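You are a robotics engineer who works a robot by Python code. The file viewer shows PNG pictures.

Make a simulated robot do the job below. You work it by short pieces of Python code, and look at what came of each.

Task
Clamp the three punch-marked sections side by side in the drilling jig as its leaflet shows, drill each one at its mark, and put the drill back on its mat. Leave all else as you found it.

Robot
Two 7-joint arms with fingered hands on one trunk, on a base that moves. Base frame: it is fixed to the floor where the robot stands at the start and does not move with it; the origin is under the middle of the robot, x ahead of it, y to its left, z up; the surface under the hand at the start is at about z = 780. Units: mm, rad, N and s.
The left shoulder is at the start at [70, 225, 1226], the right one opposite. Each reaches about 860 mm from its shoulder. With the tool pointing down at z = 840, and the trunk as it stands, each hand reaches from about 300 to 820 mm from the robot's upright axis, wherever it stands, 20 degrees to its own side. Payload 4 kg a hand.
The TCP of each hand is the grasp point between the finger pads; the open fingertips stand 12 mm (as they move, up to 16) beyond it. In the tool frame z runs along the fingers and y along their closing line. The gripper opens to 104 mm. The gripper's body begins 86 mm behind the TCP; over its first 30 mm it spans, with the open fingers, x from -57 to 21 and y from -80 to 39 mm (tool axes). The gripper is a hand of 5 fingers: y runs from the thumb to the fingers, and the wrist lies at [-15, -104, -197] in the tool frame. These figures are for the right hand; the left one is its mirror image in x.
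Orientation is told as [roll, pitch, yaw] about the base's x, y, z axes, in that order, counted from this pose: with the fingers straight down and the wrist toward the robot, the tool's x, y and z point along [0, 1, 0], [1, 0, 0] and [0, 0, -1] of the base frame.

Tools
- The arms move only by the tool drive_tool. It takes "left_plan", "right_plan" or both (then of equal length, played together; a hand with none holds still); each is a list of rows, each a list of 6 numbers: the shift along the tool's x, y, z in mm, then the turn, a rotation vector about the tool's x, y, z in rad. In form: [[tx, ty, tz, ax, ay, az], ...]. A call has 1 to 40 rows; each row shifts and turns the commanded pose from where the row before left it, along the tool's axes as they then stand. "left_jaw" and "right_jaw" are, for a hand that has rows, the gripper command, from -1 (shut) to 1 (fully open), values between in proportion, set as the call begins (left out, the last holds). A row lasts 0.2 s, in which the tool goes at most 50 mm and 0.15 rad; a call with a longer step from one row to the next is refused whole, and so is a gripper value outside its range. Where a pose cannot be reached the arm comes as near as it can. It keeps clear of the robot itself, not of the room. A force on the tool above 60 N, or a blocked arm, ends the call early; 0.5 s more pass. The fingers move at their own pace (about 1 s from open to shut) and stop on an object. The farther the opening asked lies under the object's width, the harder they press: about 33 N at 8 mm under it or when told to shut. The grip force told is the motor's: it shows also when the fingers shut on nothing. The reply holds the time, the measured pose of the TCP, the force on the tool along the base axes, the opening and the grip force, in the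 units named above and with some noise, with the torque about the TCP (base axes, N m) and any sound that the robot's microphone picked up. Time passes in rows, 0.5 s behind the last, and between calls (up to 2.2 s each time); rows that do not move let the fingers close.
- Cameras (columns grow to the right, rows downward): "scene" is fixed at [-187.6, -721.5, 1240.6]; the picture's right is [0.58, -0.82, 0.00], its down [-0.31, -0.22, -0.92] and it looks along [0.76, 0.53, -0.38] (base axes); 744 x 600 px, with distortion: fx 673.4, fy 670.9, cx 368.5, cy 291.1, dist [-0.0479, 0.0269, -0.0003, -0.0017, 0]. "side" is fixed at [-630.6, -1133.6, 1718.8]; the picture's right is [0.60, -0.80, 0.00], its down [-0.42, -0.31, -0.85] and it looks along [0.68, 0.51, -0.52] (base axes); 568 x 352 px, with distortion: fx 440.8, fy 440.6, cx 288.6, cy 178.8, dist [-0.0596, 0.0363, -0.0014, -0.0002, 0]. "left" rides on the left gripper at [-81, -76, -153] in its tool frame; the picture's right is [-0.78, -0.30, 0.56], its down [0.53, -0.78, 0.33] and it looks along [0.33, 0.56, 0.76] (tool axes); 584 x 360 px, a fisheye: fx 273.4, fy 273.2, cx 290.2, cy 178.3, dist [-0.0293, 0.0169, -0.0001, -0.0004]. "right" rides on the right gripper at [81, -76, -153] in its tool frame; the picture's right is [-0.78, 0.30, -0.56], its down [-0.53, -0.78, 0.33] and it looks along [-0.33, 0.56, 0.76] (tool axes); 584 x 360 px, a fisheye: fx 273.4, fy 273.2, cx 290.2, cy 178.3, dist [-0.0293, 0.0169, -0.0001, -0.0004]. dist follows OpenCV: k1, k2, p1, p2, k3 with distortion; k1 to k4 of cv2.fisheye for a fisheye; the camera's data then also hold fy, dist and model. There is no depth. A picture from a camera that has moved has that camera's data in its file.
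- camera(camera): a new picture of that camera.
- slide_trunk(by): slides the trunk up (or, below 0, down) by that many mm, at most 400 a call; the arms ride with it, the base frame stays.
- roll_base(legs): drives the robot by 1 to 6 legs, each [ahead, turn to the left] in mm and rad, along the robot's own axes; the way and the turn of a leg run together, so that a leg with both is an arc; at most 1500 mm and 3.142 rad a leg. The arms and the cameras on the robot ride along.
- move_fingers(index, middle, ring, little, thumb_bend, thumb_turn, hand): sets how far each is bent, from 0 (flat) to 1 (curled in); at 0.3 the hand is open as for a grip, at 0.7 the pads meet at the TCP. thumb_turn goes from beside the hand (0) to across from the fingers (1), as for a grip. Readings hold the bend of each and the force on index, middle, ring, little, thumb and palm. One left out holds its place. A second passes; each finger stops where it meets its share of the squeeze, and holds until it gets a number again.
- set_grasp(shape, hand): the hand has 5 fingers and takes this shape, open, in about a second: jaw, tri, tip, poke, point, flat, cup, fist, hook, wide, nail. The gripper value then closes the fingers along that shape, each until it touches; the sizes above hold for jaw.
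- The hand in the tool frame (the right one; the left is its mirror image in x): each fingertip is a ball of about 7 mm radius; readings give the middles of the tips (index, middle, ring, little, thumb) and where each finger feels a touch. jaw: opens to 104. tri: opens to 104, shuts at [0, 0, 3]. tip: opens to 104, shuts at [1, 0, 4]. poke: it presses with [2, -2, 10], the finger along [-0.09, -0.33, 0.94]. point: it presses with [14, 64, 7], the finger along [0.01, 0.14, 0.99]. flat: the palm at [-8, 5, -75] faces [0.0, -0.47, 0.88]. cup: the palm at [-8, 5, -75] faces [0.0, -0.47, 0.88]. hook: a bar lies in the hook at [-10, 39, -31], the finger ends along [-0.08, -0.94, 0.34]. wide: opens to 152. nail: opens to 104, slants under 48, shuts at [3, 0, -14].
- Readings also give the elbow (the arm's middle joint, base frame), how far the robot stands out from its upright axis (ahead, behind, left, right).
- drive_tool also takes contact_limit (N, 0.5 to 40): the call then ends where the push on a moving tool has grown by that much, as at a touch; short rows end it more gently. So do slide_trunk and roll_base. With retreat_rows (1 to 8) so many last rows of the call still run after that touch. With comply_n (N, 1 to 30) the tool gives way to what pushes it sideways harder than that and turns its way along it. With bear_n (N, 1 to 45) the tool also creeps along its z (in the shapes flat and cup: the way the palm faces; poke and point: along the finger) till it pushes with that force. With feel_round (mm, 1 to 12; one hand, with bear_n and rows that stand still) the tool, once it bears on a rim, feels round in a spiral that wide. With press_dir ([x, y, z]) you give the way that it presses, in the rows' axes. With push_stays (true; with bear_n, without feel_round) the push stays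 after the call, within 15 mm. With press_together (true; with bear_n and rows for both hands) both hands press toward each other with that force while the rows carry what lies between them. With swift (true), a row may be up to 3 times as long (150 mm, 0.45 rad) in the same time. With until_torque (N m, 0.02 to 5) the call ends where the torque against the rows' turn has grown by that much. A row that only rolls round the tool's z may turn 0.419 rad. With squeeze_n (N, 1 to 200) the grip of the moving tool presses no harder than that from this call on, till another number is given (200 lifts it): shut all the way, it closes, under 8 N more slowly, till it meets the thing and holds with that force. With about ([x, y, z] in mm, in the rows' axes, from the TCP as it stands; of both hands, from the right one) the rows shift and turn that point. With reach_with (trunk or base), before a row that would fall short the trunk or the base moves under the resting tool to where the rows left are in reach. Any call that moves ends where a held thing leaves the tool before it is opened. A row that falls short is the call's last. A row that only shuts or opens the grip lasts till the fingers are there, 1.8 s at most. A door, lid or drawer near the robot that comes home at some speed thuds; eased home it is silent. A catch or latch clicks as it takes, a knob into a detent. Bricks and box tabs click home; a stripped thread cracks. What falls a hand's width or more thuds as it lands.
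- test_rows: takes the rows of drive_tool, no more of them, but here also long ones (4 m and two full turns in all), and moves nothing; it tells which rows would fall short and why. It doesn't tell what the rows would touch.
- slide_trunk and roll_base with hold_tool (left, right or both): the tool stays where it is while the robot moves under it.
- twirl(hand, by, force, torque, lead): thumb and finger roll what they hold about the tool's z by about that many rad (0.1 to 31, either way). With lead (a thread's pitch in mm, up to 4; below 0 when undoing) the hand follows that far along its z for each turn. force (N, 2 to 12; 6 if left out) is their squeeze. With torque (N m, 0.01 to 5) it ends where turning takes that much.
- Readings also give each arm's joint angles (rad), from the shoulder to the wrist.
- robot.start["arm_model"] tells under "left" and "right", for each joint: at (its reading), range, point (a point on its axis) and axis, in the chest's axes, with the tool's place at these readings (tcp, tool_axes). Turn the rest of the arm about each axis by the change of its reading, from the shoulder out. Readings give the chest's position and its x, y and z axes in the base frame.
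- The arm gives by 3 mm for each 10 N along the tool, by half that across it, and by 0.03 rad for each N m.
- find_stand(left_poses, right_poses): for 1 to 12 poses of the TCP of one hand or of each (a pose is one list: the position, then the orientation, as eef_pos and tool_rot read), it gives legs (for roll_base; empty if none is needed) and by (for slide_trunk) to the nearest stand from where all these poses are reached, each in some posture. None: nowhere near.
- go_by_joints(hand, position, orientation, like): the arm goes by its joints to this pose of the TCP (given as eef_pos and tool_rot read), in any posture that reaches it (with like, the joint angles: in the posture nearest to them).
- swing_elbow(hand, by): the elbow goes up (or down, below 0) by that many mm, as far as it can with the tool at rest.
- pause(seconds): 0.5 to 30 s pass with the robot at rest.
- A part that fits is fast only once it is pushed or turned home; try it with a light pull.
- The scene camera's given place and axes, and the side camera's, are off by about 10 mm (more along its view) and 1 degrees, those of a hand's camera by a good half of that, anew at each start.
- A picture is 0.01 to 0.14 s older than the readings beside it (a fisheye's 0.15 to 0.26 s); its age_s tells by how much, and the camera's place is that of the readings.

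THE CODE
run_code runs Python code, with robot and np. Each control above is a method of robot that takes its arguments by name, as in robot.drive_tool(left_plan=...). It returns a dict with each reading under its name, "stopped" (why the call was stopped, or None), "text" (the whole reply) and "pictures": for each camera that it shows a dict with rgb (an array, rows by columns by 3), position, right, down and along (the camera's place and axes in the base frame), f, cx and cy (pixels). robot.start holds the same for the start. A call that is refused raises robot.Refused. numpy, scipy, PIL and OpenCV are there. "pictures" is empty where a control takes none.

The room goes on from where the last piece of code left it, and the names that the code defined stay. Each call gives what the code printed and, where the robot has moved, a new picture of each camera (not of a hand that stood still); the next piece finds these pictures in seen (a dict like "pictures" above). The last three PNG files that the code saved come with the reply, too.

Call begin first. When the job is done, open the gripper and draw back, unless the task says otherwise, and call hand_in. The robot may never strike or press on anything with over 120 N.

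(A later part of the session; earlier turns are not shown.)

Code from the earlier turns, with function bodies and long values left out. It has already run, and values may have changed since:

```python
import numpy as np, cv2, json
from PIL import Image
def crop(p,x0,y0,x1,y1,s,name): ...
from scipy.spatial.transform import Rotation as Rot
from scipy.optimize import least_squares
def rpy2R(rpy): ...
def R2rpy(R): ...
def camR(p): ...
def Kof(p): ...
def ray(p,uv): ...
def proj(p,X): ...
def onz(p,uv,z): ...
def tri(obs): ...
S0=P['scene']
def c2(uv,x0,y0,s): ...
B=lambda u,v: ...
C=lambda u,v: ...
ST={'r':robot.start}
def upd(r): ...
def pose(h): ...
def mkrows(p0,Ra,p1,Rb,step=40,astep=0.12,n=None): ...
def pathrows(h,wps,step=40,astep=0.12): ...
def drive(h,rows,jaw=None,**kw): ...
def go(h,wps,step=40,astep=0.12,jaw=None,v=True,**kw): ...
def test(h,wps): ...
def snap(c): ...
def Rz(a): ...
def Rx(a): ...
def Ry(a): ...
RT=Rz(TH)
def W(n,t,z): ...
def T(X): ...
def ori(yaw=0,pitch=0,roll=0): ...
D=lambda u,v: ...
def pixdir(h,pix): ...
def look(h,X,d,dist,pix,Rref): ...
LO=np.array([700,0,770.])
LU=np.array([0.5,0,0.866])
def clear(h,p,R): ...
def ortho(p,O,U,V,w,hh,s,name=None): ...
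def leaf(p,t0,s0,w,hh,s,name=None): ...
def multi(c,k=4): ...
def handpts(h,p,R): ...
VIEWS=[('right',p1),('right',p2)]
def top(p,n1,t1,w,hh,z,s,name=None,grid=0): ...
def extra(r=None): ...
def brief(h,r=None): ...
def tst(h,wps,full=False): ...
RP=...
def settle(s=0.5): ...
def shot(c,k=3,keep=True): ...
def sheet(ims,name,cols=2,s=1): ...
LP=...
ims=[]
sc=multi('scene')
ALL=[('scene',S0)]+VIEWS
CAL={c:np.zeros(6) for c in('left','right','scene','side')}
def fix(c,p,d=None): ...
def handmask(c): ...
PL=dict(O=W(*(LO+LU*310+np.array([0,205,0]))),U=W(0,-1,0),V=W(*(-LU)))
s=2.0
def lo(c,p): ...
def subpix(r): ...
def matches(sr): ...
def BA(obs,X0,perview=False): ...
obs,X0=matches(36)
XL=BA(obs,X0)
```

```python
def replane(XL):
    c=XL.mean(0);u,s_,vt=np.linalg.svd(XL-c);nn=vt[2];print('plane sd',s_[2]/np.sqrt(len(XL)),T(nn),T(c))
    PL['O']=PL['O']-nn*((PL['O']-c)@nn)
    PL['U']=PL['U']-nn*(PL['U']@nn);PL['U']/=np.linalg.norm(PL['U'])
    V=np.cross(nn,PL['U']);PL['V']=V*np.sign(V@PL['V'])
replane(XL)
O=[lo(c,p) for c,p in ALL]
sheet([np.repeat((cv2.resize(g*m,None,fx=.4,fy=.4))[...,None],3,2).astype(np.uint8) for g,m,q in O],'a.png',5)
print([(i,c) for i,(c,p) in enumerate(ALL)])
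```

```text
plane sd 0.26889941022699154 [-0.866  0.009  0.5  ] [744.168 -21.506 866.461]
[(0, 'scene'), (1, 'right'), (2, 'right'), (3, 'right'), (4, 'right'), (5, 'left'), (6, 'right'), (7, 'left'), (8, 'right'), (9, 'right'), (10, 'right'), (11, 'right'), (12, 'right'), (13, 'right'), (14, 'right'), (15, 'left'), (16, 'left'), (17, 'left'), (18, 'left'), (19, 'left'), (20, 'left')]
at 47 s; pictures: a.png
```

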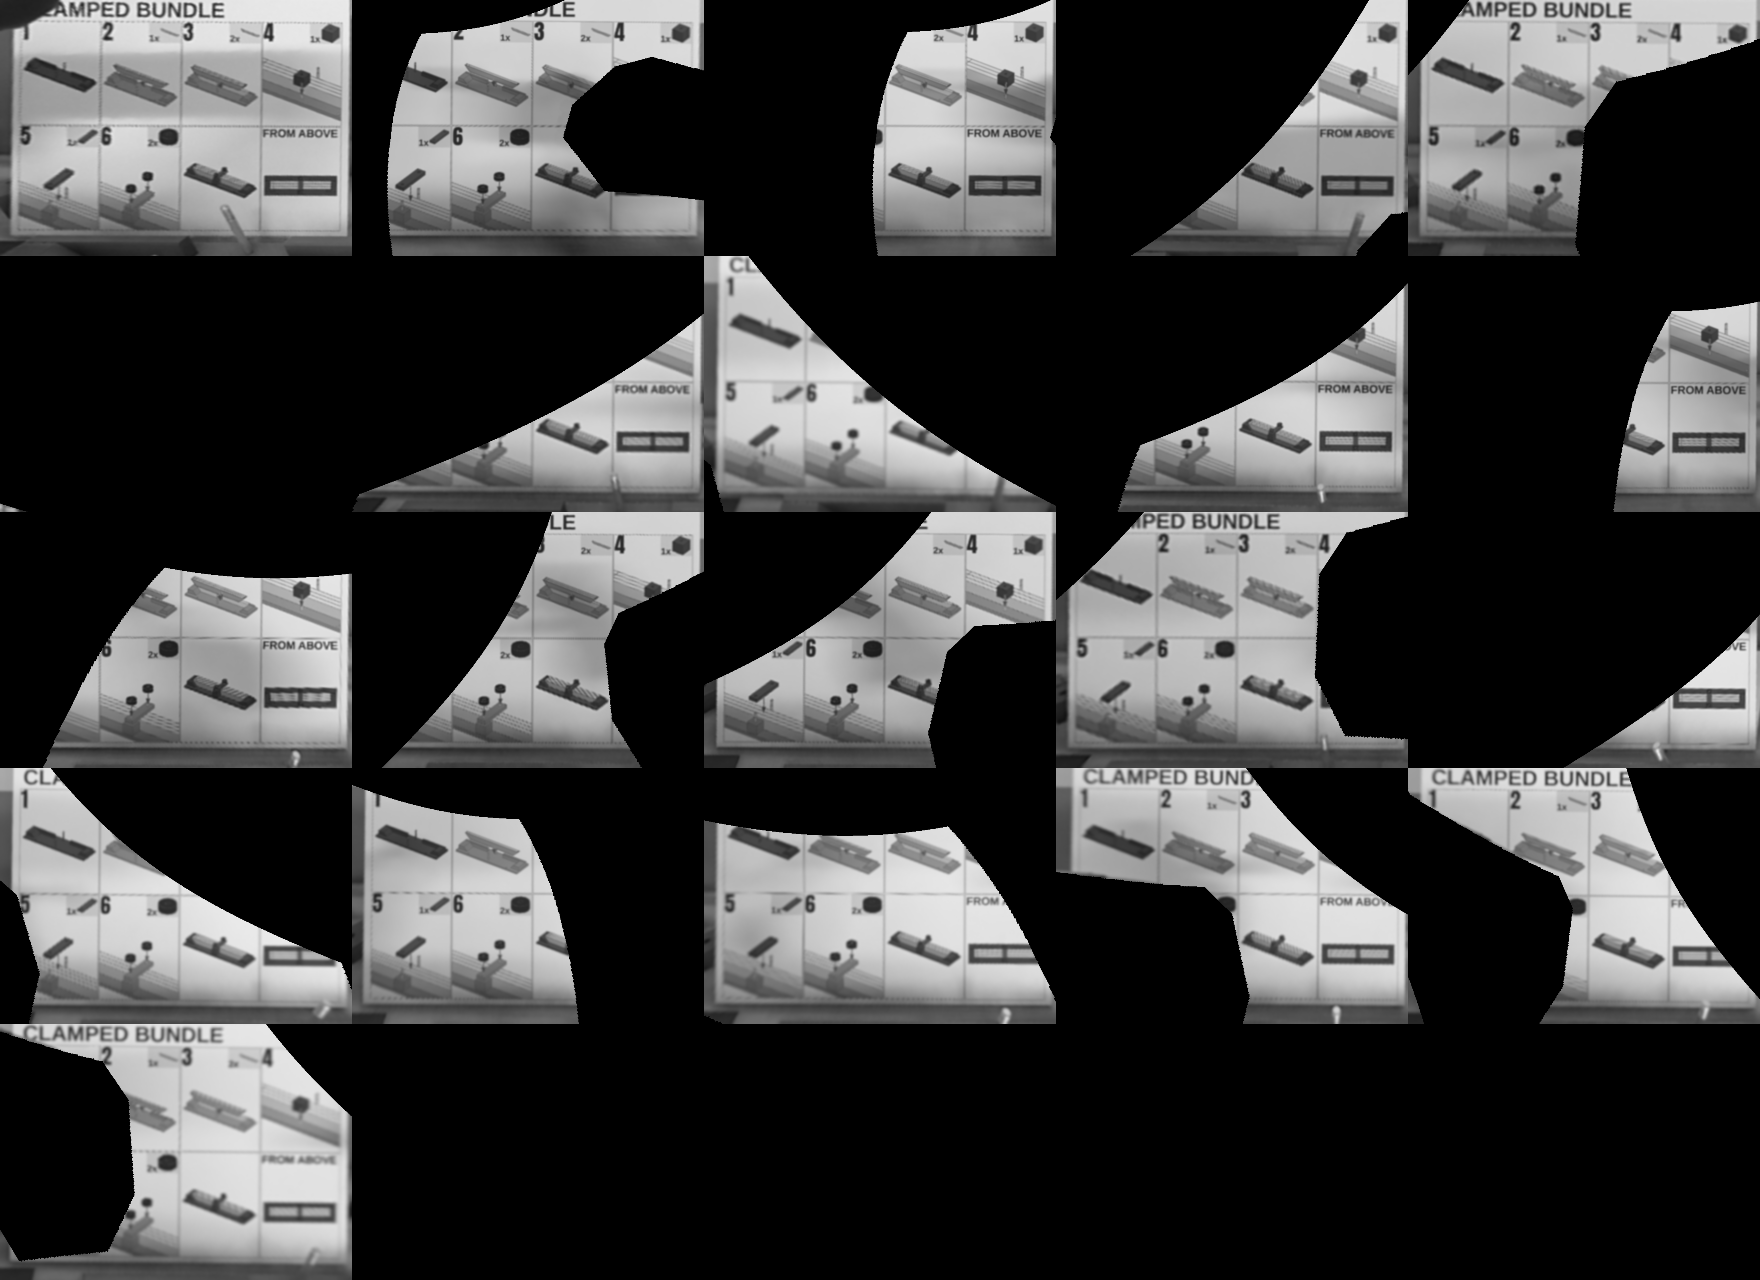

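```python
def matches(sr):
    O=[lo(c,p) for c,p in ALL]; g0=O[0][0]; hw=22; pad=80
    pts=cv2.goodFeaturesToTrack(g0,90,0.01,30,blockSize=15).reshape(-1,2).astype(int)
    G=[np.pad(g,pad) for g,m,q in O];M=[np.pad(m,pad) for g,m,q in O]
    obs=[];X0=[]
    for (x,y) in pts:
        if y>560 or x<45 or x>840 or y<25 or (y>490 and 520<x<660) or (x<170 and y<90): continue
        x+=pad;y+=pad
        tp=G[0][y-hw:y+hw+1,x-hw:x+hw+1];oo=[]
        for i,(g,m,q) in enumerate(O):
            g=G[i];m=M[i]
            r=cv2.matchTemplate(g[y-hw-sr:y+hw+sr+1,x-hw-sr:x+hw+sr+1],tp,cv2.TM_CCOEFF_NORMED);a=subpix(r)
            if a is None or a[2]<0.9: continue
            xx,yy=x-sr+a[0],y-sr+a[1]
            if not m[int(yy)-hw:int(yy)+hw,int(xx)-hw:int(xx)+hw].all(): continue
            X=PL['O']+PL['U']*(xx-pad+.5)/s+PL['V']*(yy-pad+.5)/s; oo.append((i,proj(q,X)[0]))
        if len(oo)>=4:
            obs+=[(i,len(X0),uv) for i,uv in oo];X0.append(PL['O']+PL['U']*(x-pad+.5)/s+PL['V']*(y-pad+.5)/s)
    return obs,np.array(X0)
obs,X0=matches(50);print(len(obs),len(X0));XL=BA(obs,X0);replane(XL)
obs,X0=matches(10);print(len(obs),len(X0));XL=BA(obs,X0);replane(XL)
```

```text
643 73
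0 scene 73 mean [-0. -0.] sd [0.13 0.15]
1 right 35 mean [0.09 0.15] sd [0.21 0.26]
2 right 30 mean [-0.18  0.09] sd [0.15 0.18]
3 right 21 mean [-0.82 -0.03] sd [0.27 0.23]
4 right 43 mean [-0.03 -0.27] sd [0.11 0.11]
6 right 16 mean [0.2  0.03] sd [0.06 0.11]
7 left 21 mean [0.05 1.09] sd [0.1  0.17]
8 right 20 mean [0.97 1.06] sd [0.21 0.18]
9 right 18 mean [-0.01 -1.03] sd [0.23 0.15]
10 right 34 mean [-0.12  0.42] sd [0.2  0.15]
11 right 31 mean [ 0.47 -0.17] sd [0.17 0.29]
12 right 38 mean [-0.36 -0.1 ] sd [0.17 0.17]
13 right 49 mean [ 0.05 -0.07] sd [0.15 0.22]
14 right 3 mean [ 1.08 -0.55] sd [0.01 0.08]
15 left 28 mean [ 0.5  -0.48] sd [0.18 0.14]
16 left 28 mean [-0.27 -0.03] sd [0.43 0.24]
17 left 40 mean [0.29 0.23] sd [0.23 0.11]
18 left 40 mean [-0.15  0.62] sd [0.12 0.22]
19 left 30 mean [-0.3  -0.82] sd [0.33 0.23]
20 left 45 mean [-0.09 -0.24] sd [0.11 0.13]
{'left': array([ 5.681, -3.976, -4.119,  0.004,  0.011,  0.005]), 'right': array([ 1.462, -0.865, -2.56 ,  0.004,  0.001,  0.008]), 'scene': array([ -9.609, -11.645, -12.476,   0.01 ,   0.013,  -0.007]), 'side': array([0., 0., 0., 0., 0., 0.])}
plane sd 0.4078247233879223 [ 0.863 -0.012 -0.505] [780.29  -27.225 925.358]
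624 72
0 scene 72 mean [-0. -0.] sd [0.13 0.15]
1 right 35 mean [0.08 0.13] sd [0.21 0.25]
2 right 29 mean [-0.17  0.08] sd [0.18 0.18]
3 right 20 mean [-0.81 -0.04] sd [0.27 0.23]
4 right 42 mean [-0.03 -0.26] sd [0.12 0.12]
6 right 14 mean [0.21 0.03] sd [0.05 0.1 ]
7 left 21 mean [0.05 1.09] sd [0.11 0.16]
8 right 18 mean [0.99 1.08] sd [0.19 0.14]
9 right 16 mean [-0.03 -1.04] sd [0.2  0.15]
10 right 32 mean [-0.11  0.42] sd [0.21 0.15]
11 right 29 mean [ 0.47 -0.15] sd [0.15 0.25]
12 right 37 mean [-0.35 -0.1 ] sd [0.17 0.18]
13 right 48 mean [ 0.06 -0.05] sd [0.15 0.24]
14 right 3 mean [ 1.08 -0.56] sd [0.01 0.08]
15 left 27 mean [ 0.49 -0.49] sd [0.17 0.14]
16 left 28 mean [-0.28 -0.03] sd [0.41 0.23]
17 left 40 mean [0.3  0.22] sd [0.23 0.11]
18 left 40 mean [-0.16  0.6 ] sd [0.12 0.2 ]
19 left 29 mean [-0.29 -0.84] sd [0.32 0.21]
20 left 44 mean [-0.08 -0.25] sd [0.12 0.13]
{'left': array([ 5.727, -3.996, -4.11 ,  0.003,  0.011,  0.005]), 'right': array([ 1.446, -0.829, -2.553,  0.004,  0.001,  0.008]), 'scene': array([ -9.259, -11.78 , -12.424,   0.01 ,   0.012,  -0.006]), 'side': array([0., 0., 0., 0., 0., 0.])}
plane sd 0.4000659708393769 [ 0.863 -0.012 -0.505] [781.8   -26.102 927.949]
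at 47 s; pictures: none, as the robot has not moved
```

```python
from scipy.sparse import lil_matrix
def blob(c,q,X,rad=6,dark=False):
    uv=proj(q,X)[0];x,y=int(round(uv[0])),int(round(uv[1]))
    H,Wd=q['rgb'].shape[:2]
    if x<rad+3 or y<rad+3 or x>Wd-rad-4 or y>H-rad-4: return None
    if c in('left','right') and not handmask(c)[y-rad:y+rad,x-rad:x+rad].all(): return None
    g=q['rgb'][y-rad:y+rad+1,x-rad:x+rad+1,0].astype(float)
    bg=np.median(np.r_[g[0],g[-1],g[:,0],g[:,-1]]);d=g-bg
    if d.max()<40: return None
    w=np.clip((d-12)/25,0,1);yy,xx=np.mgrid[-rad:rad+1,-rad:rad+1]
    if w[0].sum()+w[-1].sum()+w[:,0].sum()+w[:,-1].sum()>1: return None
    return np.array([x+(w*xx).sum()/w.sum(),y+(w*yy).sum()/w.sum()])
Q=[fix(c,p) for c,p in ALL]
Xs,e=tri([(Q[8],(9,149)),(Q[11],(94,145)),(Q[12],(157,237)),(Q[13],(128,148))]);print(T(Xs),e)
Xs2,e=tri([(Q[8],(233,299)),(Q[14],(205,206)),(Q[13],(233,334)),(Q[18],(537,148))]);print(T(Xs2),e)
obs2=list(obs);X1=list(XL)
for X in(Xs,Xs2):
    for i,(c,p) in enumerate(ALL):
        b=blob(c,Q[i],X,8)
        if b is not None: obs2+=[(i,len(X1),b)]*3
    X1.append(X)
def BA2(obs,X0):
    cams=['left','right','scene'];nv=len(ALL)
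    by={i:([j for a,j,_ in obs if a==i],np.array([uv for a,_,uv in obs if a==i])) for i in set(o[0] for o in obs)}
    sig=np.array([.6,.6,.6,.002,.002,.002])
    def res(x,split=False):
        X=x[18+6*nv:].reshape(-1,3);out=[];D=x[18:18+6*nv].reshape(-1,6)
        for i,(js,uv) in by.items():
            c,p=ALL[i];k=cams.index(c);out.append((proj(fix(c,p,x[6*k:6*k+6]+D[i]),X[js])-uv).ravel()/0.25)
        if split: return dict(zip(by,out))
        return np.concatenate(out+[x[:18]/np.r_[np.tile([5,5,5,.01,.01,.01],2),[12,12,12,.02,.02,.02]],(D/sig).ravel()])
    x0=np.r_[np.concatenate([CAL[c] for c in cams]),np.zeros(6*nv),np.ravel(X0)]
    o=least_squares(res,x0,loss='soft_l1',f_scale=2,x_scale='jac',max_nfev=25)
    for k,c in enumerate(cams):CAL[c]=o.x[6*k:6*k+6]
    D=o.x[18:18+6*nv].reshape(-1,6)
    for i,e in res(o.x,True).items(): print(i,ALL[i][0],len(e)//2,'rms',(e.std()*.25).round(2),D[i][:3].round(2),(D[i][3:]*1e3).round(1))
    cov=np.linalg.pinv(o.jac.T@o.jac);print('sd',np.sqrt(np.diag(cov))[:18].round(4))
    print(CAL);return o.x[18+6*nv:].reshape(-1,3),D
XM,DV=BA2(obs2,X1);print(T(XM[-2:]));replane(XM[:-2])
Q=[fix(c,p,CAL[c]+DV[i]) for i,(c,p) in enumerate(ALL)]
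top(Q[10],720,130,560,240,778,2.6,'a.png',50);top(Q[14],800,-50,400,420,778,3,'b.png',50);
```

```text
[558.569  10.939 793.792] [0.8, 0.2, 0.5, 0.6]
[ 555.842 -286.522  801.604] [2.2, 2.2, 4.1, 1.5]
0 scene 72 rms 0.05 [-0.02 -0.01 -0.02] [ 0.1  0.1 -0.1]
1 right 35 rms 0.12 [ 0.41 -0.02  0.2 ] [-2.1 -0.1 -0.3]
2 right 29 rms 0.07 [-0.18  0.28 -0.02] [-0.  -0.8  0.6]
3 right 23 rms 0.06 [-0.9  -0.05 -0.35] [-0.7 -0.9 -3.2]
4 right 48 rms 0.06 [ 0.07 -0.47  0.09] [ 0.1  0.3 -0.1]
6 right 20 rms 0.03 [ 0.08  0.04 -0.02] [-0.4  0.3 -0.2]
7 left 24 rms 0.08 [-0.14  0.19  0.49] [-1.3  0.6  0. ]
8 right 21 rms 0.07 [0.79 0.63 0.31] [-1.5  1.  -1.2]
9 right 16 rms 0.04 [-0.28 -0.49  0.2 ] [ 0.5 -0.5  1.4]
10 right 35 rms 0.09 [-0.07  0.65 -0.06] [-0.4  0.4 -0.1]
11 right 32 rms 0.06 [ 0.25 -0.29 -0.55] [ 1.1 -0.7  1.1]
12 right 40 rms 0.07 [-0.45 -0.01 -0.08] [ 0.6 -0.2  0.3]
13 right 54 rms 0.06 [-0.5  -0.04  0.51] [ 1.1 -0.1  2.3]
14 right 9 rms 0.04 [ 0.87 -0.14 -0.28] [ 1.8  1.3 -0.5]
15 left 30 rms 0.08 [ 0.58 -0.33 -0.46] [ 1.5  1.2 -1.3]
16 left 28 rms 0.07 [0.26 0.27 0.3 ] [-1.1 -0.1  0. ]
17 left 43 rms 0.09 [ 0.    0.14 -0.01] [-0.2  0.7  1. ]
18 left 46 rms 0.08 [-0.17  0.74 -0.22] [-1.1 -1.  -1.5]
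19 left 32 rms 0.07 [-0.87 -0.83  0.09] [ 0.7 -0.4  0.9]
20 left 47 rms 0.11 [ 0.33 -0.28 -0.24] [ 1.6 -0.7  0.9]
sd [0.663 0.531 0.808 0.001 0.001 0.002 0.563 0.484 0.836 0.001 0.001 0.001 1.684 1.869 1.361 0.003 0.003 0.003]
{'left': array([ 7.143, -4.479, -3.278,  0.001,  0.008,  0.005]), 'right': array([ 1.227, -0.078, -2.128,  0.005, -0.   ,  0.01 ]), 'scene': array([ -7.77 ,  -4.79 , -10.85 ,   0.015,   0.011,  -0.011]), 'side': array([0., 0., 0., 0., 0., 0.])}
[[ 558.374   11.709  792.876]
 [ 556.105 -288.587  792.802]]
plane sd 0.10139724741336043 [-0.867  0.006  0.499] [780.687 -26.292 927.653]
at 47 s; pictures: a.png, b.png
```

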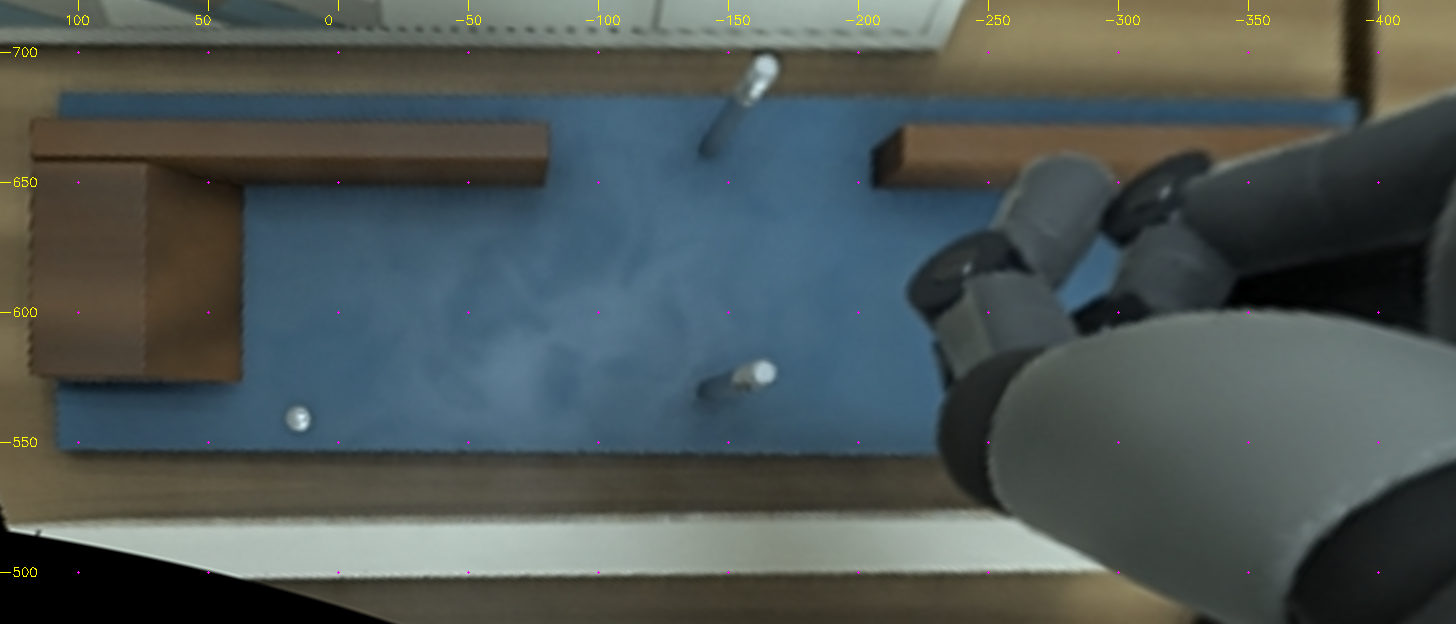

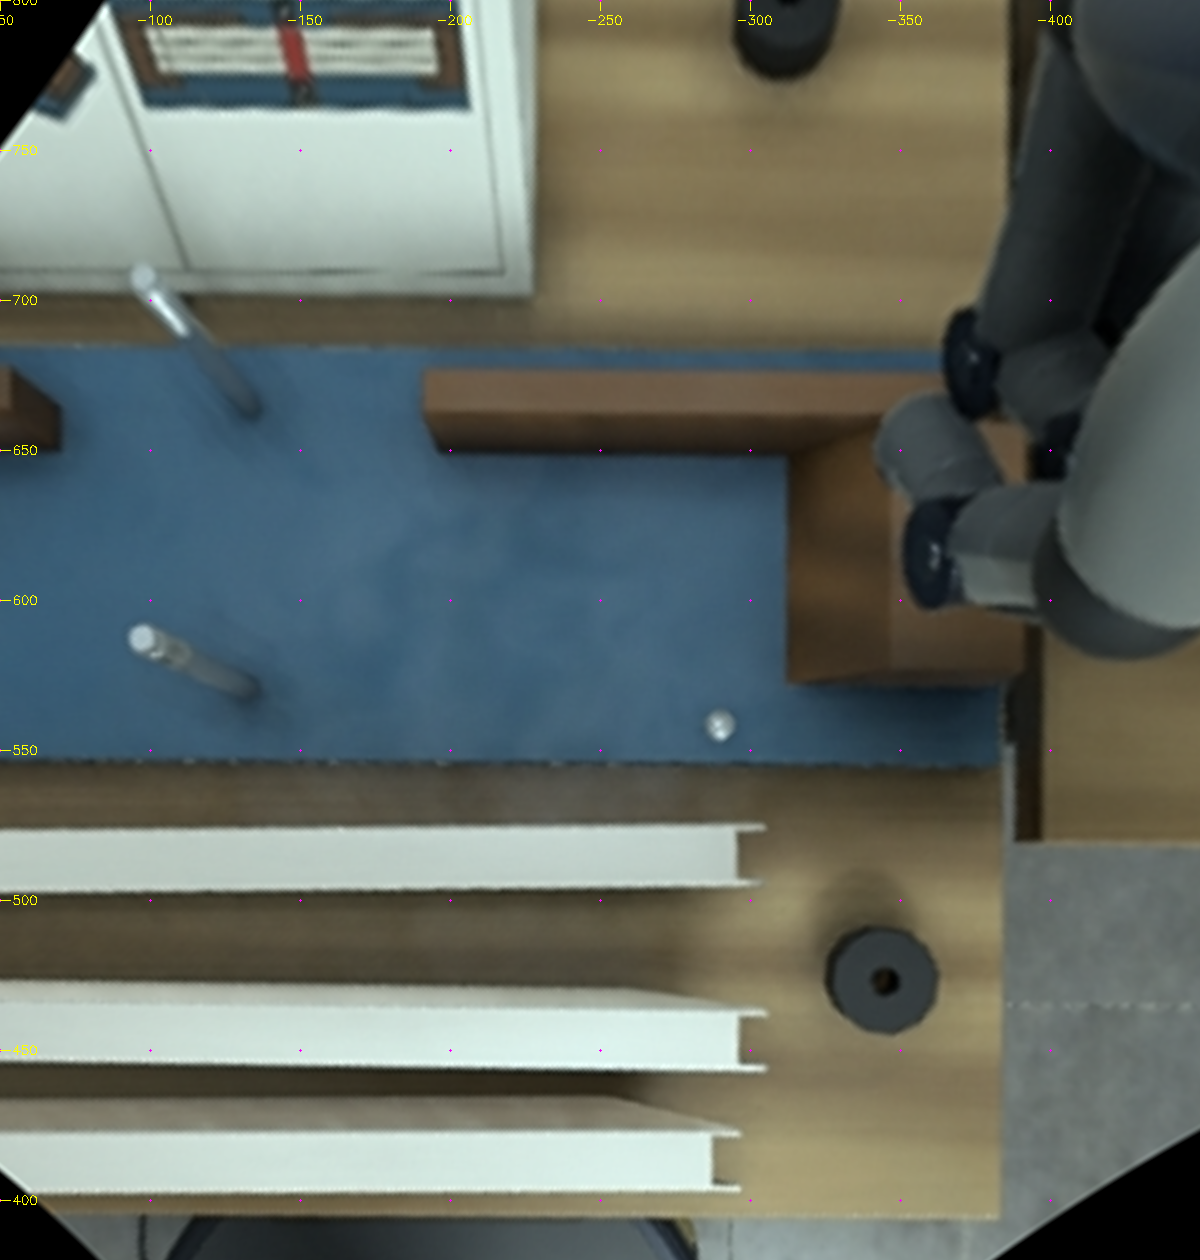

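```python
RTold=RT.copy()
d=XM[-2]-XM[-1];TH=np.arctan2(-d[0],d[1]);RT=Rz(TH);print(np.degrees(TH),T(XM[-2:]))
def fromtop(p,n,t,z,old=False):
    X=(RTold if old else RT)@np.array([n,t,z],float);return (p,proj(p,X)[0])
print('studF',[T(a) if k==0 else a for k,a in enumerate(tri([fromtop(Q[10],577,-163.3,778,1),fromtop(Q[14],587.3,-97.3,778,1)]))])
print('studR',[T(a) if k==0 else a for k,a in enumerate(tri([fromtop(Q[10],694.6,-164.4,778,1),fromtop(Q[14],708.2,-97.7,778,1)]))])
def zoom(views,X,half=25,s=5,name='a.png',cols=5,marks=None,z=None):
    X=np.array(X,float);ims=[]
    for i in views:
        q=Q[i] if isinstance(i,int) else i
        im=top(q,X[0]+half,X[1]+half,2*half,2*half,X[2],s).copy();c=int(half*s)
        for k in range(-int(half//5),int(half//5)+1):
            cv2.circle(im,(int(c+k*5*s),c),1,(255,0,0),-1);cv2.circle(im,(c,int(c+k*5*s)),1,(255,0,0),-1)
        cv2.putText(im,str(i) if isinstance(i,int) else '',(4,14),0,.5,(255,255,0),1);ims.append(im)
    if name: sheet(ims,name,cols)
    return ims
top(Q[10],700,130,560,200,792,2.8,'a.png',20);top(Q[14],700,-50,360,200,792,4,'b.png',20);
```

```text
-24.4328506896115 [[ 558.269   15.927  792.876]
 [ 558.269 -284.378  792.802]]
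studF [array([ 569.752, -133.942,  860.009]), [0.1, 0.1]]
studR [array([ 659.014, -133.945,  860.774]), [0.2, 0.2]]
at 47 s; pictures: a.png, b.png
```

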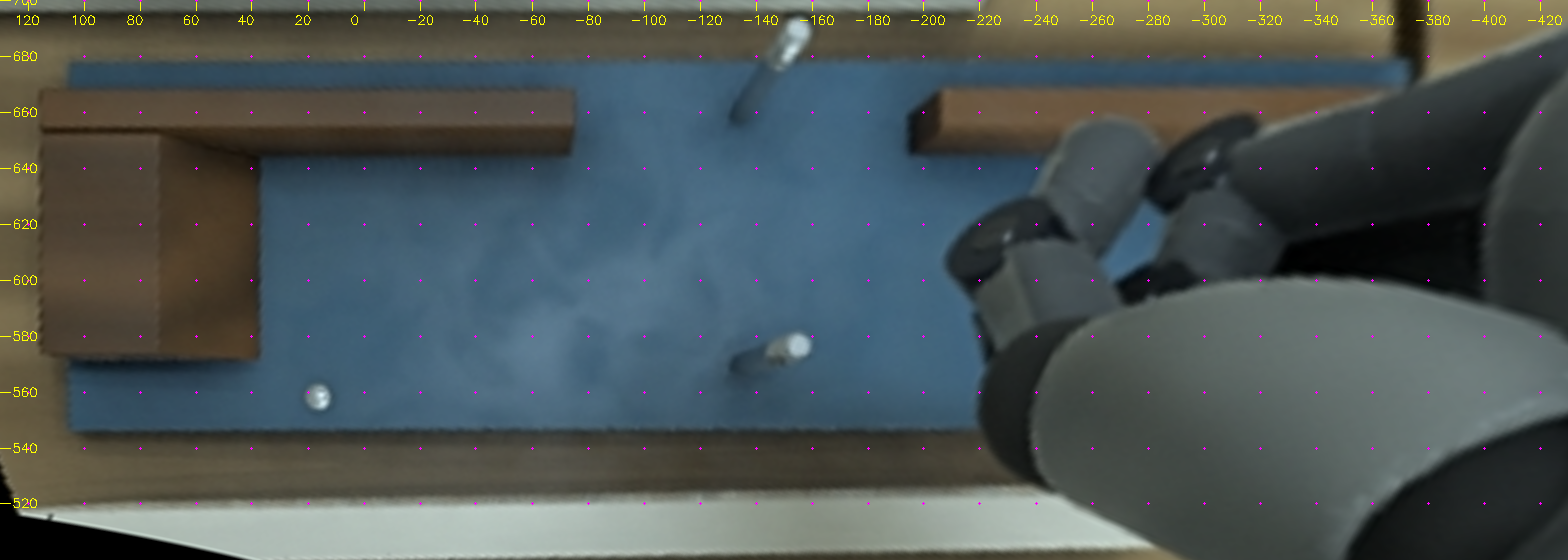

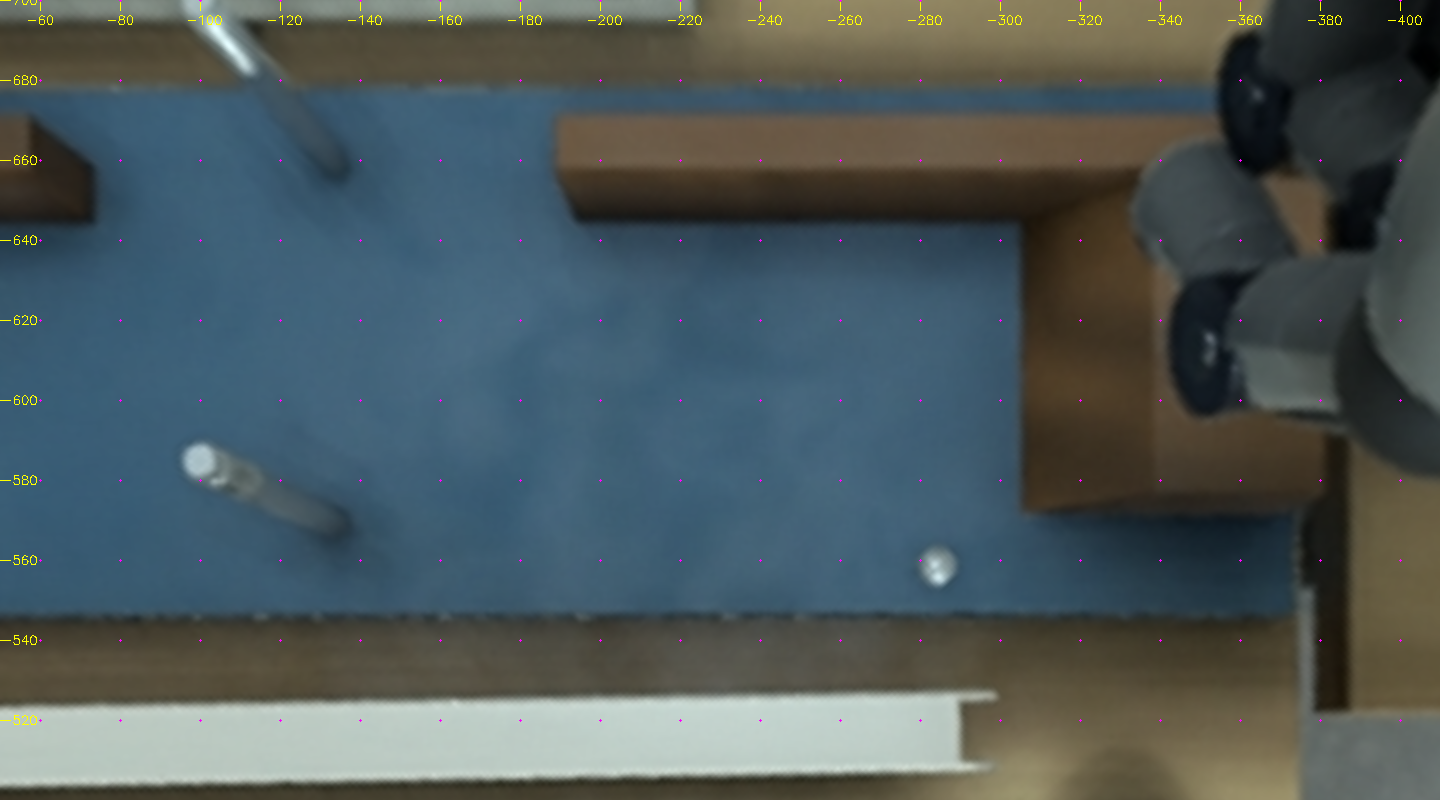

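```python
ims=[top(Q[i],540,150,90,140,816,4.4,None,10) for i in(3,12,15,18)]+[top(Q[i],540,-230,90,140,816,4.4,None,10) for i in(14,6,10,8)]
sheet(ims,'a.png',4)
for i in(3,12,15,18,14,6,10,8):print(i,T(Q[i]['position']))
```

```text
3 [ 440.833    2.177 1057.706]
12 [ 552.789   24.872 1096.871]
15 [ 522.157   67.161 1081.33 ]
18 [ 550.959 -124.017 1094.026]
14 [ 515.966 -253.781 1099.305]
6 [ 378.257 -235.473 1156.978]
10 [ 543.557  -55.197 1118.707]
8 [ 526.399 -175.603 1074.919]
at 47 s; pictures: a.png
```

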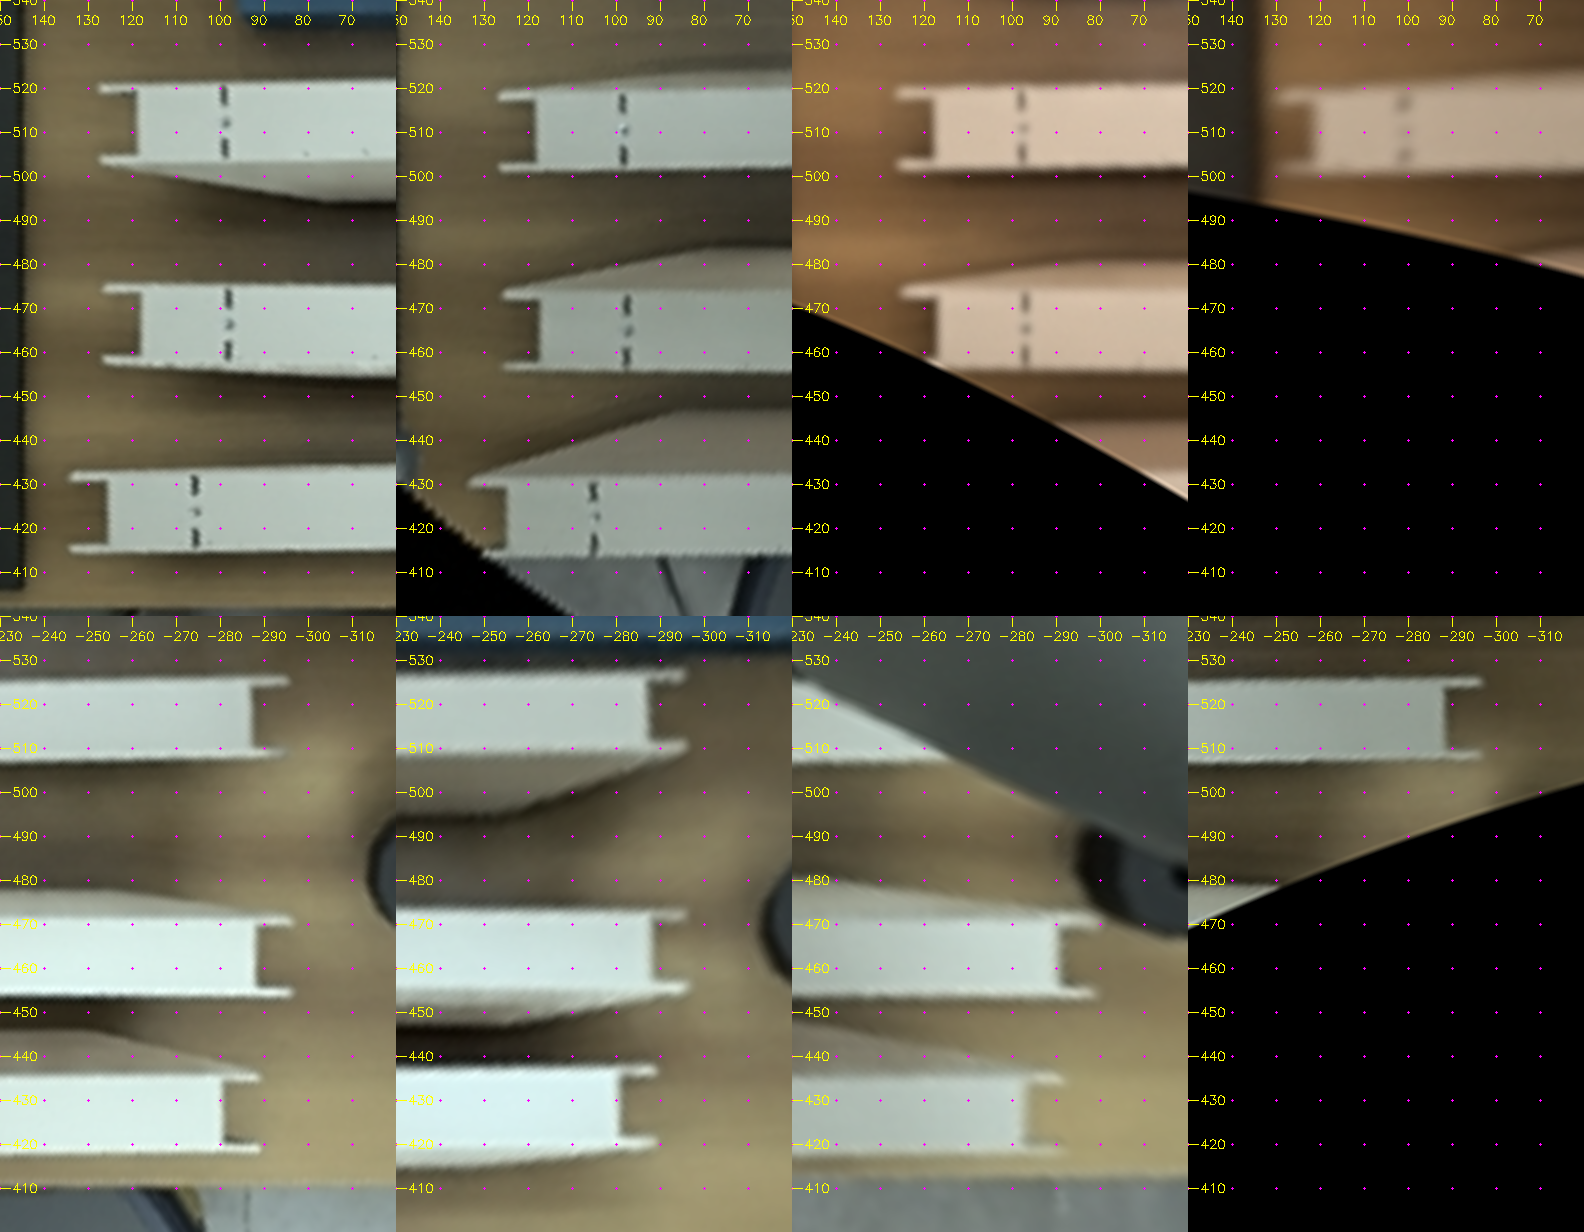

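```python
def fine(h,p,R,it=3,tol=0.3,v=True,**kw):
    for k in range(it):
        q,Qq=pose(h);e=np.linalg.norm(q-p);a=np.linalg.norm(Rot.from_matrix(Qq.T@R).as_rotvec())
        if e<tol and a<0.003: break
        r=drive(h,mkrows(q,Qq,p,R,20,0.08)+[[0]*6],**kw)
        if r['stopped']:break
    if v: brief(h)
def tips(h):
    p,R=pose(h);return T(p+np.array(ST['r'][h+'_fingertips'])@R.T)
def jaw(h,v,n=1,**kw):
    r=drive(h,[[0]*6]*n,v,**kw);return r
go('left',[(W(560,180,980),ori(0))])
go('right',[(W(514,-113,930),ori(0))])
upd(robot.set_grasp(shape='tri',hand='right'));print(ST['r']['right_fingertips'],ST['r']['right_finger_gap'],ST['r']['right_bend'])
for v in(0,-0.4,-0.55):
    jaw('right',v,3);print(v,ST['r']['right_fingertips'],ST['r']['right_finger_gap'],ST['r']['right_bend'])
```

```text
left t 49.5 ntz [559.4 177.5 981.1] rpy [ 0.2 -0.3 -0. ] F [ 0.3 -0.2  0. ] Tq [-0.04  0.01 -0.02] gap 0.0 gf 0.0 ff [0.1, 0.0, 0.0, 0.1, 0.1, 0.1] elb [ 242.  364. 1028.] stopped: None
right t 51.3 ntz [ 512.7 -115.   929.4] rpy [ 0.  -0.3  0. ] F [0.  0.2 0.2] Tq [0.03 0.01 0.  ] gap 95.9 gf 0.0 ff [0.1, 0.0, 0.1, 0.0, 0.1, 0.0] elb [ 324. -401.  998.] stopped: None
[[9.3, 56.5, 3.1], [-10.0, 56.3, 4.3], [-25.3, -8.3, -56.9], [-34.8, -9.4, -63.1], [2.2, -57.4, 2.1]] 95.8 [0.33, 0.32, 0.96, 0.97, 0.33, 0.97]
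0 [[9.0, 32.7, 3.8], [-8.6, 32.7, 3.5], [-26.0, -7.3, -55.0], [-36.0, -8.2, -61.5], [-0.2, -34.3, 2.9]] 51.8 [0.5, 0.5, 0.95, 0.96, 0.5, 1.0]
-0.4 [[8.1, 24.1, 5.5], [-9.6, 21.3, 4.1], [-26.0, -7.3, -55.0], [-37.2, -7.9, -63.0], [0.2, -23.0, 3.2]] 31.1 [0.57, 0.58, 0.95, 0.96, 0.58, 1.0]
-0.55 [[9.2, 19.1, 3.8], [-8.6, 18.8, 4.1], [-24.5, -6.8, -55.0], [-37.2, -7.9, -63.0], [-0.1, -19.5, 2.3]] 23.0 [0.61, 0.61, 0.95, 0.96, 0.62, 1.0]
at 57 s; pictures: scene, right, left, side
```

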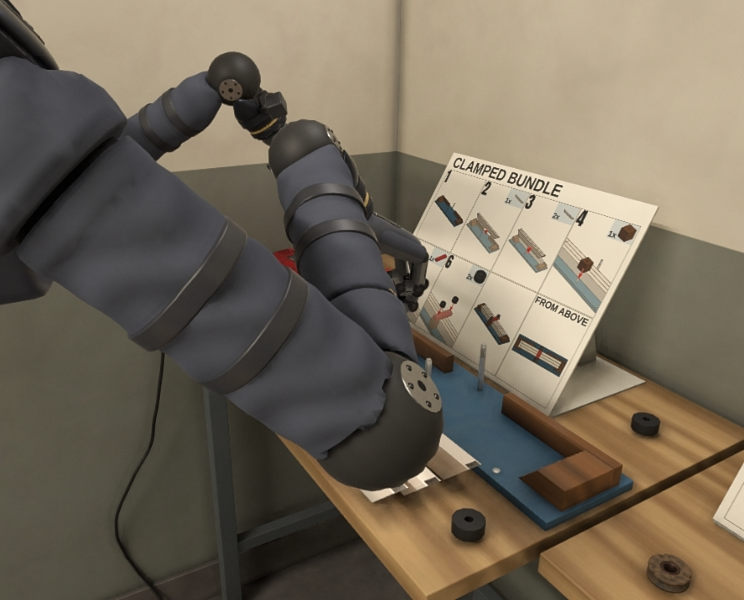

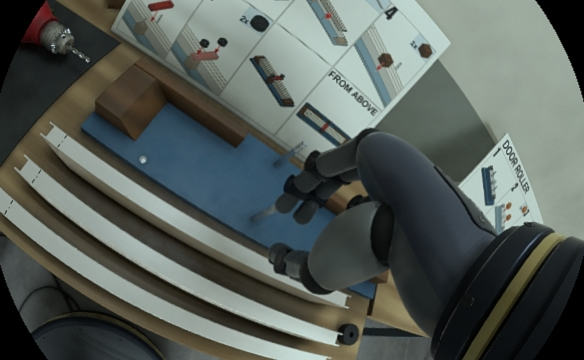

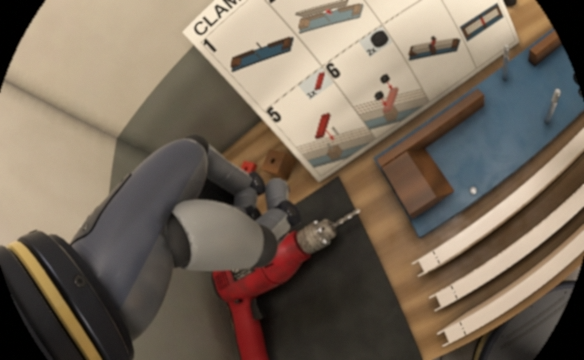

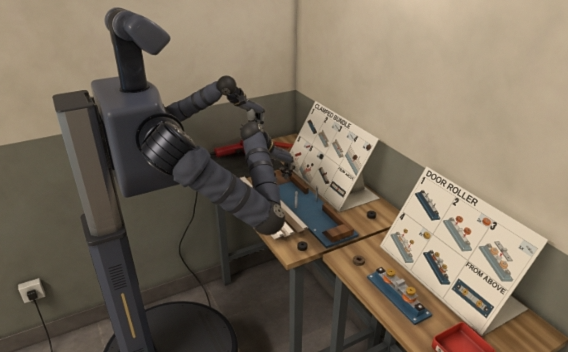

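```python
jaw('right',-0.4,2)
pr,Rr=pose('right')
pp,RR=look('left',pr+[0,0,40],W(0,-0.93,-0.37),260,(400,130),ori(-20,0,-30));clear('left',pp,RR);tst('left',[(pp,RR)])
pp,RR=look('left',pr+[0,0,40],W(0,-0.93,-0.37),240,(480,150),ori(0,0,0));clear('left',pp,RR);tst('left',[(pp,RR)])
```

```text
tcp [537.509  11.943 919.182] rpy [-54.294  -5.271 -36.712] leaflet gap 132.93031778558432 zmin 874.4810459094119 tmax 291.3215956955037
   test: every row is in reach
tcp [565.065  25.094 898.409] rpy [-48.54   -0.885 -19.489] leaflet gap 116.00822813332903 zmin 862.0895676278841 tmax 283.80955897680803
   test: every row is in reach
at 58 s; pictures: scene, right, side
```

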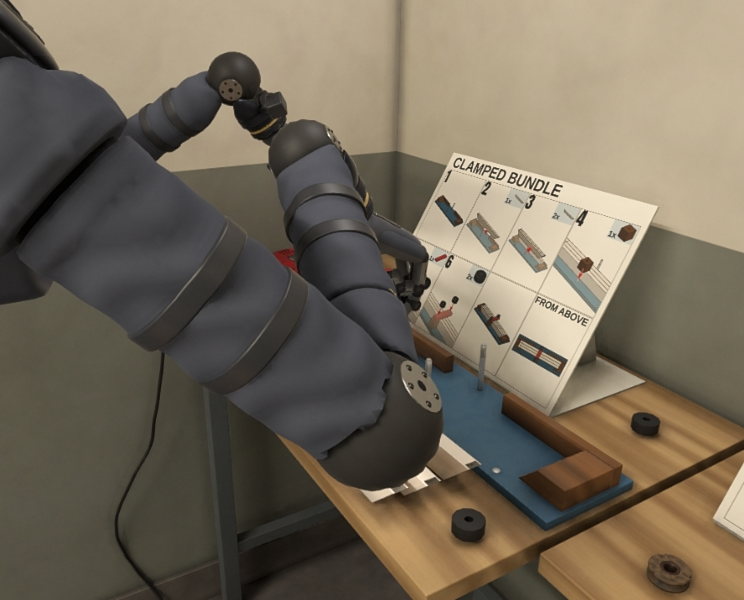

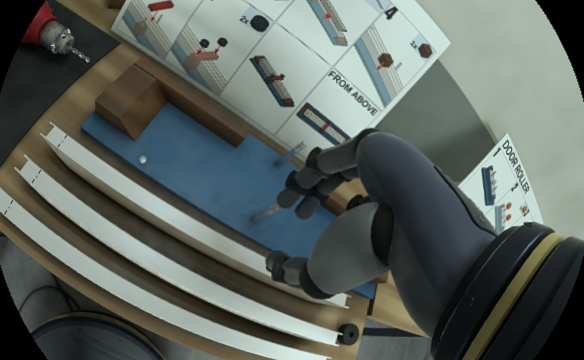

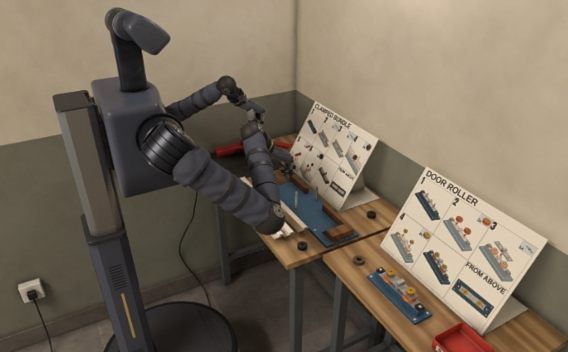

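```python
X,e=tri([(Q[15],(88,147)),(Q[16],(197,48)),(Q[7],(97,108)),(fix('scene',sc),(397,150))]);print(T(X),e)
def gog(h,wps,lim=385,step=30,astep=0.1,chunk=4,**kw):
    for q,Qq in wps:
        rows=pathrows(h,[(q,Qq)],step,astep)
        while rows:
            r=drive(h,rows[:chunk],**kw);rows=rows[chunk:]
            if r['stopped']: brief(h);return False
            if T(r['left_elbow'])[1]>lim:
                print('elbow guard');brief(h);return False
    brief(h);return True
r=upd(robot.swing_elbow(hand='left',by=-80));brief('left')
ok=gog('left',[(pp+[0,0,20],RR)])
q=fix('left',shot('left',keep=False))
pr,Rr=pose('right')
def toolview(q,h,x=0,name=None,s=4,y0=-130,z0=-180,w=240,hh=230):
    pr,Rr=pose(h)
    im=ortho(q,pr+Rr@np.array([x,y0,z0]),Rr[:,1],Rr[:,2],w,hh,s).copy()
    for y in range(int(np.ceil(y0/20)*20),y0+w,20):
        cv2.putText(im,str(y),(int((y-y0)*s)-10,12),0,.4,(255,255,0),1)
        for z in range(int(np.ceil(z0/20)*20),z0+hh,20): cv2.circle(im,(int((y-y0)*s),int((z-z0)*s)),1,(255,0,0),-1)
    for z in range(int(np.ceil(z0/20)*20),z0+hh,20): cv2.putText(im,str(z),(2,int((z-z0)*s)+4),0,.4,(255,255,0),1)
    if name: Image.fromarray(im).save(name)
    return im
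toolview(q,'right',9,'a.png');print(T(q['position']))
```

```text
[905.436 466.688 998.632] [1.6, 2.7, 2.8, 4.7]
left t 58.7 ntz [559.3 176.9 980.8] rpy [-0.1 -0.1  0.1] F [-0.1 -0.7  0.5] Tq [0.03 0.01 0.01] gap 0.0 gf 0.0 ff [0.0, 0.0, 0.0, 0.0, 0.1, 0.0] elb [251. 247. 950.] stopped: None
left t 62.1 ntz [566.1  27.8 918. ] rpy [-48.4  -0.9 -19.6] F [0.8 0.4 0.2] Tq [ 0.02 -0.   -0.03] gap 0.0 gf 0.0 ff [0.1, 0.1, 0.0, 0.0, 0.0, 0.1] elb [224. 205. 927.] stopped: None
[ 508.461  106.877 1085.661]
at 63 s; pictures: scene, left, side, a.png
```

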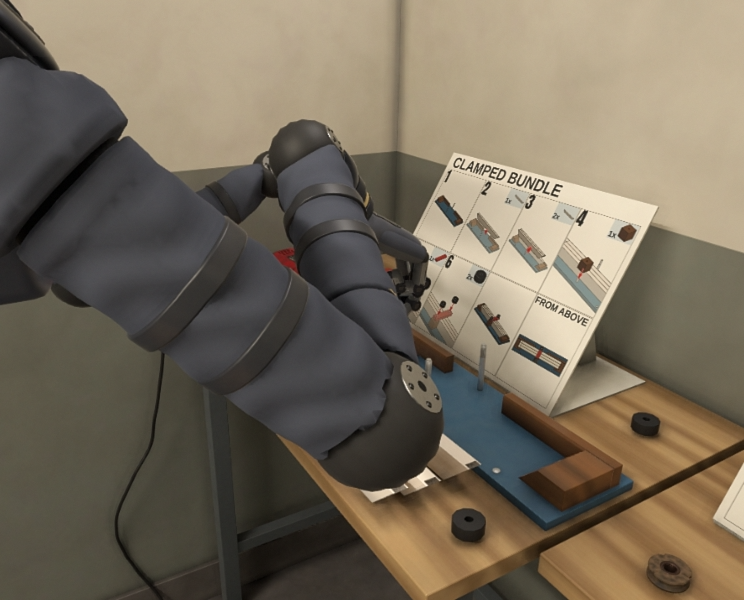

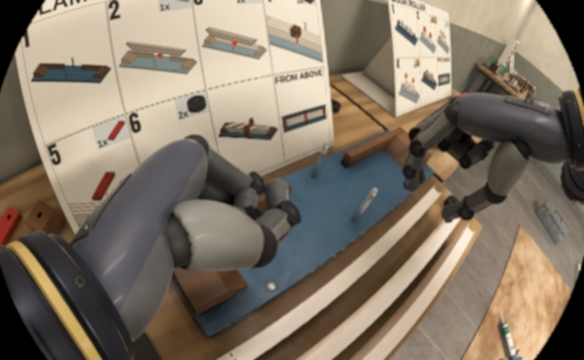

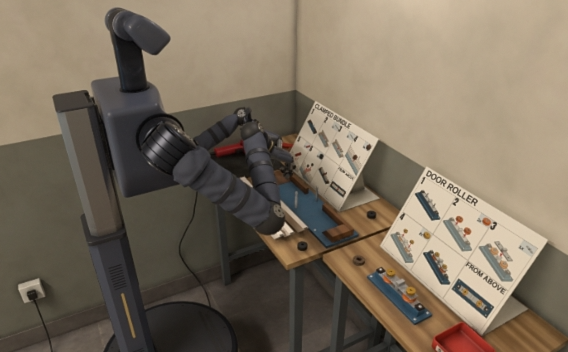

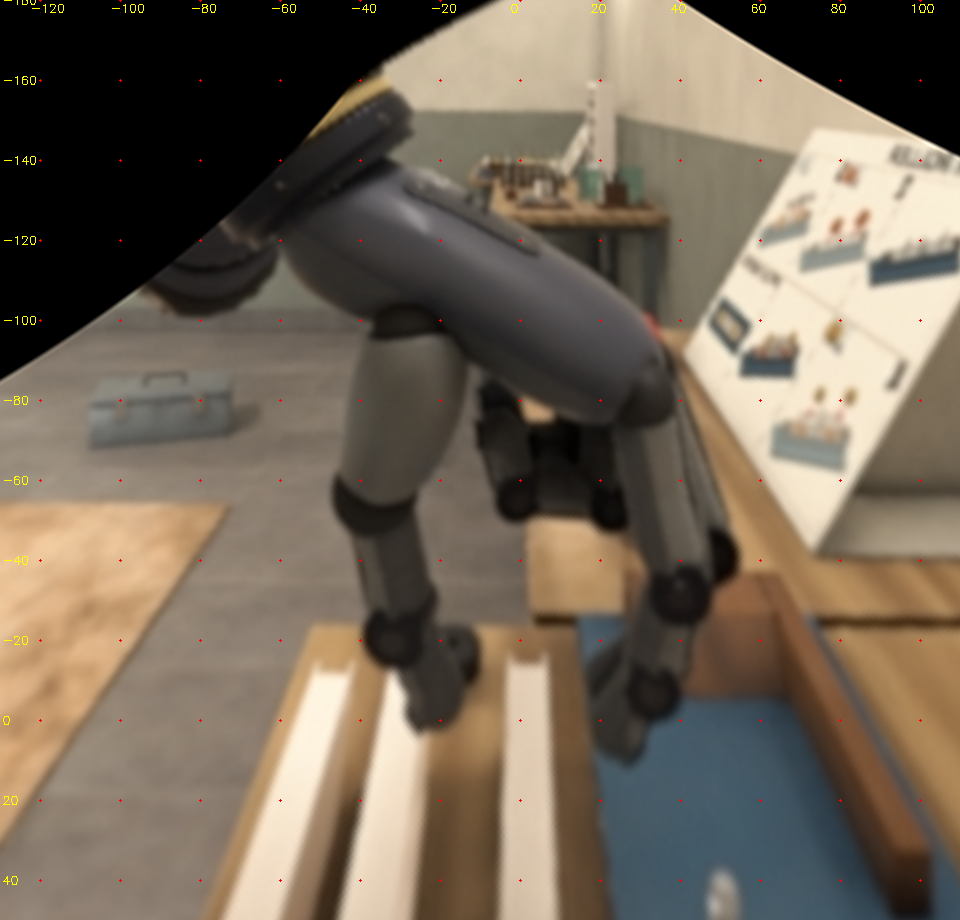

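```python
jaw('right',-0.5,2)
R1=ori(0.85)
go('right',[(W(514.3,-116.7,865),R1)]);fine('right',W(514.3,-116.7,865),R1)
go('right',[(W(514.3,-116.7,814.5),R1)],step=8,contact_limit=4)
print(tips('right'))
q=fix('right',shot('right',keep=False));top(q,600,150,480,200,820,3.2,'a.png',20)
q=fix('left',multi('left'));toolview(q,'right',9,'b.png',s=5,y0=-80,z0=-90,w=180,hh=140);
```

```text
right t 64.3 ntz [ 512.6 -116.8  865.2] rpy [0.  0.1 1. ] F [-0.3  0.5 -0.4] Tq [0.   0.02 0.02] gap 23.4 gf 0.0 ff [0.0, 0.0, 0.0, 0.0, 0.0, 0.0] elb [ 299. -412.  983.] stopped: None
right t 65.8 ntz [ 513.6 -116.8  867.5] rpy [ 0.1 -0.5  0.4] F [-0.2  0.5 -0.1] Tq [ 0.03 -0.03  0.01] gap 23.4 gf 0.1 ff [0.0, 0.1, 0.0, 0.0, 0.0, 0.1] elb [ 299. -411.  981.] stopped: None
right t 68.3 ntz [ 513.2 -117.   811.9] rpy [-0.1  0.   0.8] F [1.  0.1 0.2] Tq [-0.02  0.01  0.03] gap 23.4 gf 0.0 ff [0.0, 0.0, 0.0, 0.0, 0.0, 0.0] elb [ 280. -413.  964.] stopped: None
[[ 532.03  -107.955  806.991]
 [ 532.887 -125.743  808.309]
 [ 506.726 -142.464  867.125]
 [ 505.796 -154.271  874.937]
 [ 491.954 -116.833  808.8  ]]
at 69 s; pictures: scene, right, side, a.png, b.png
```

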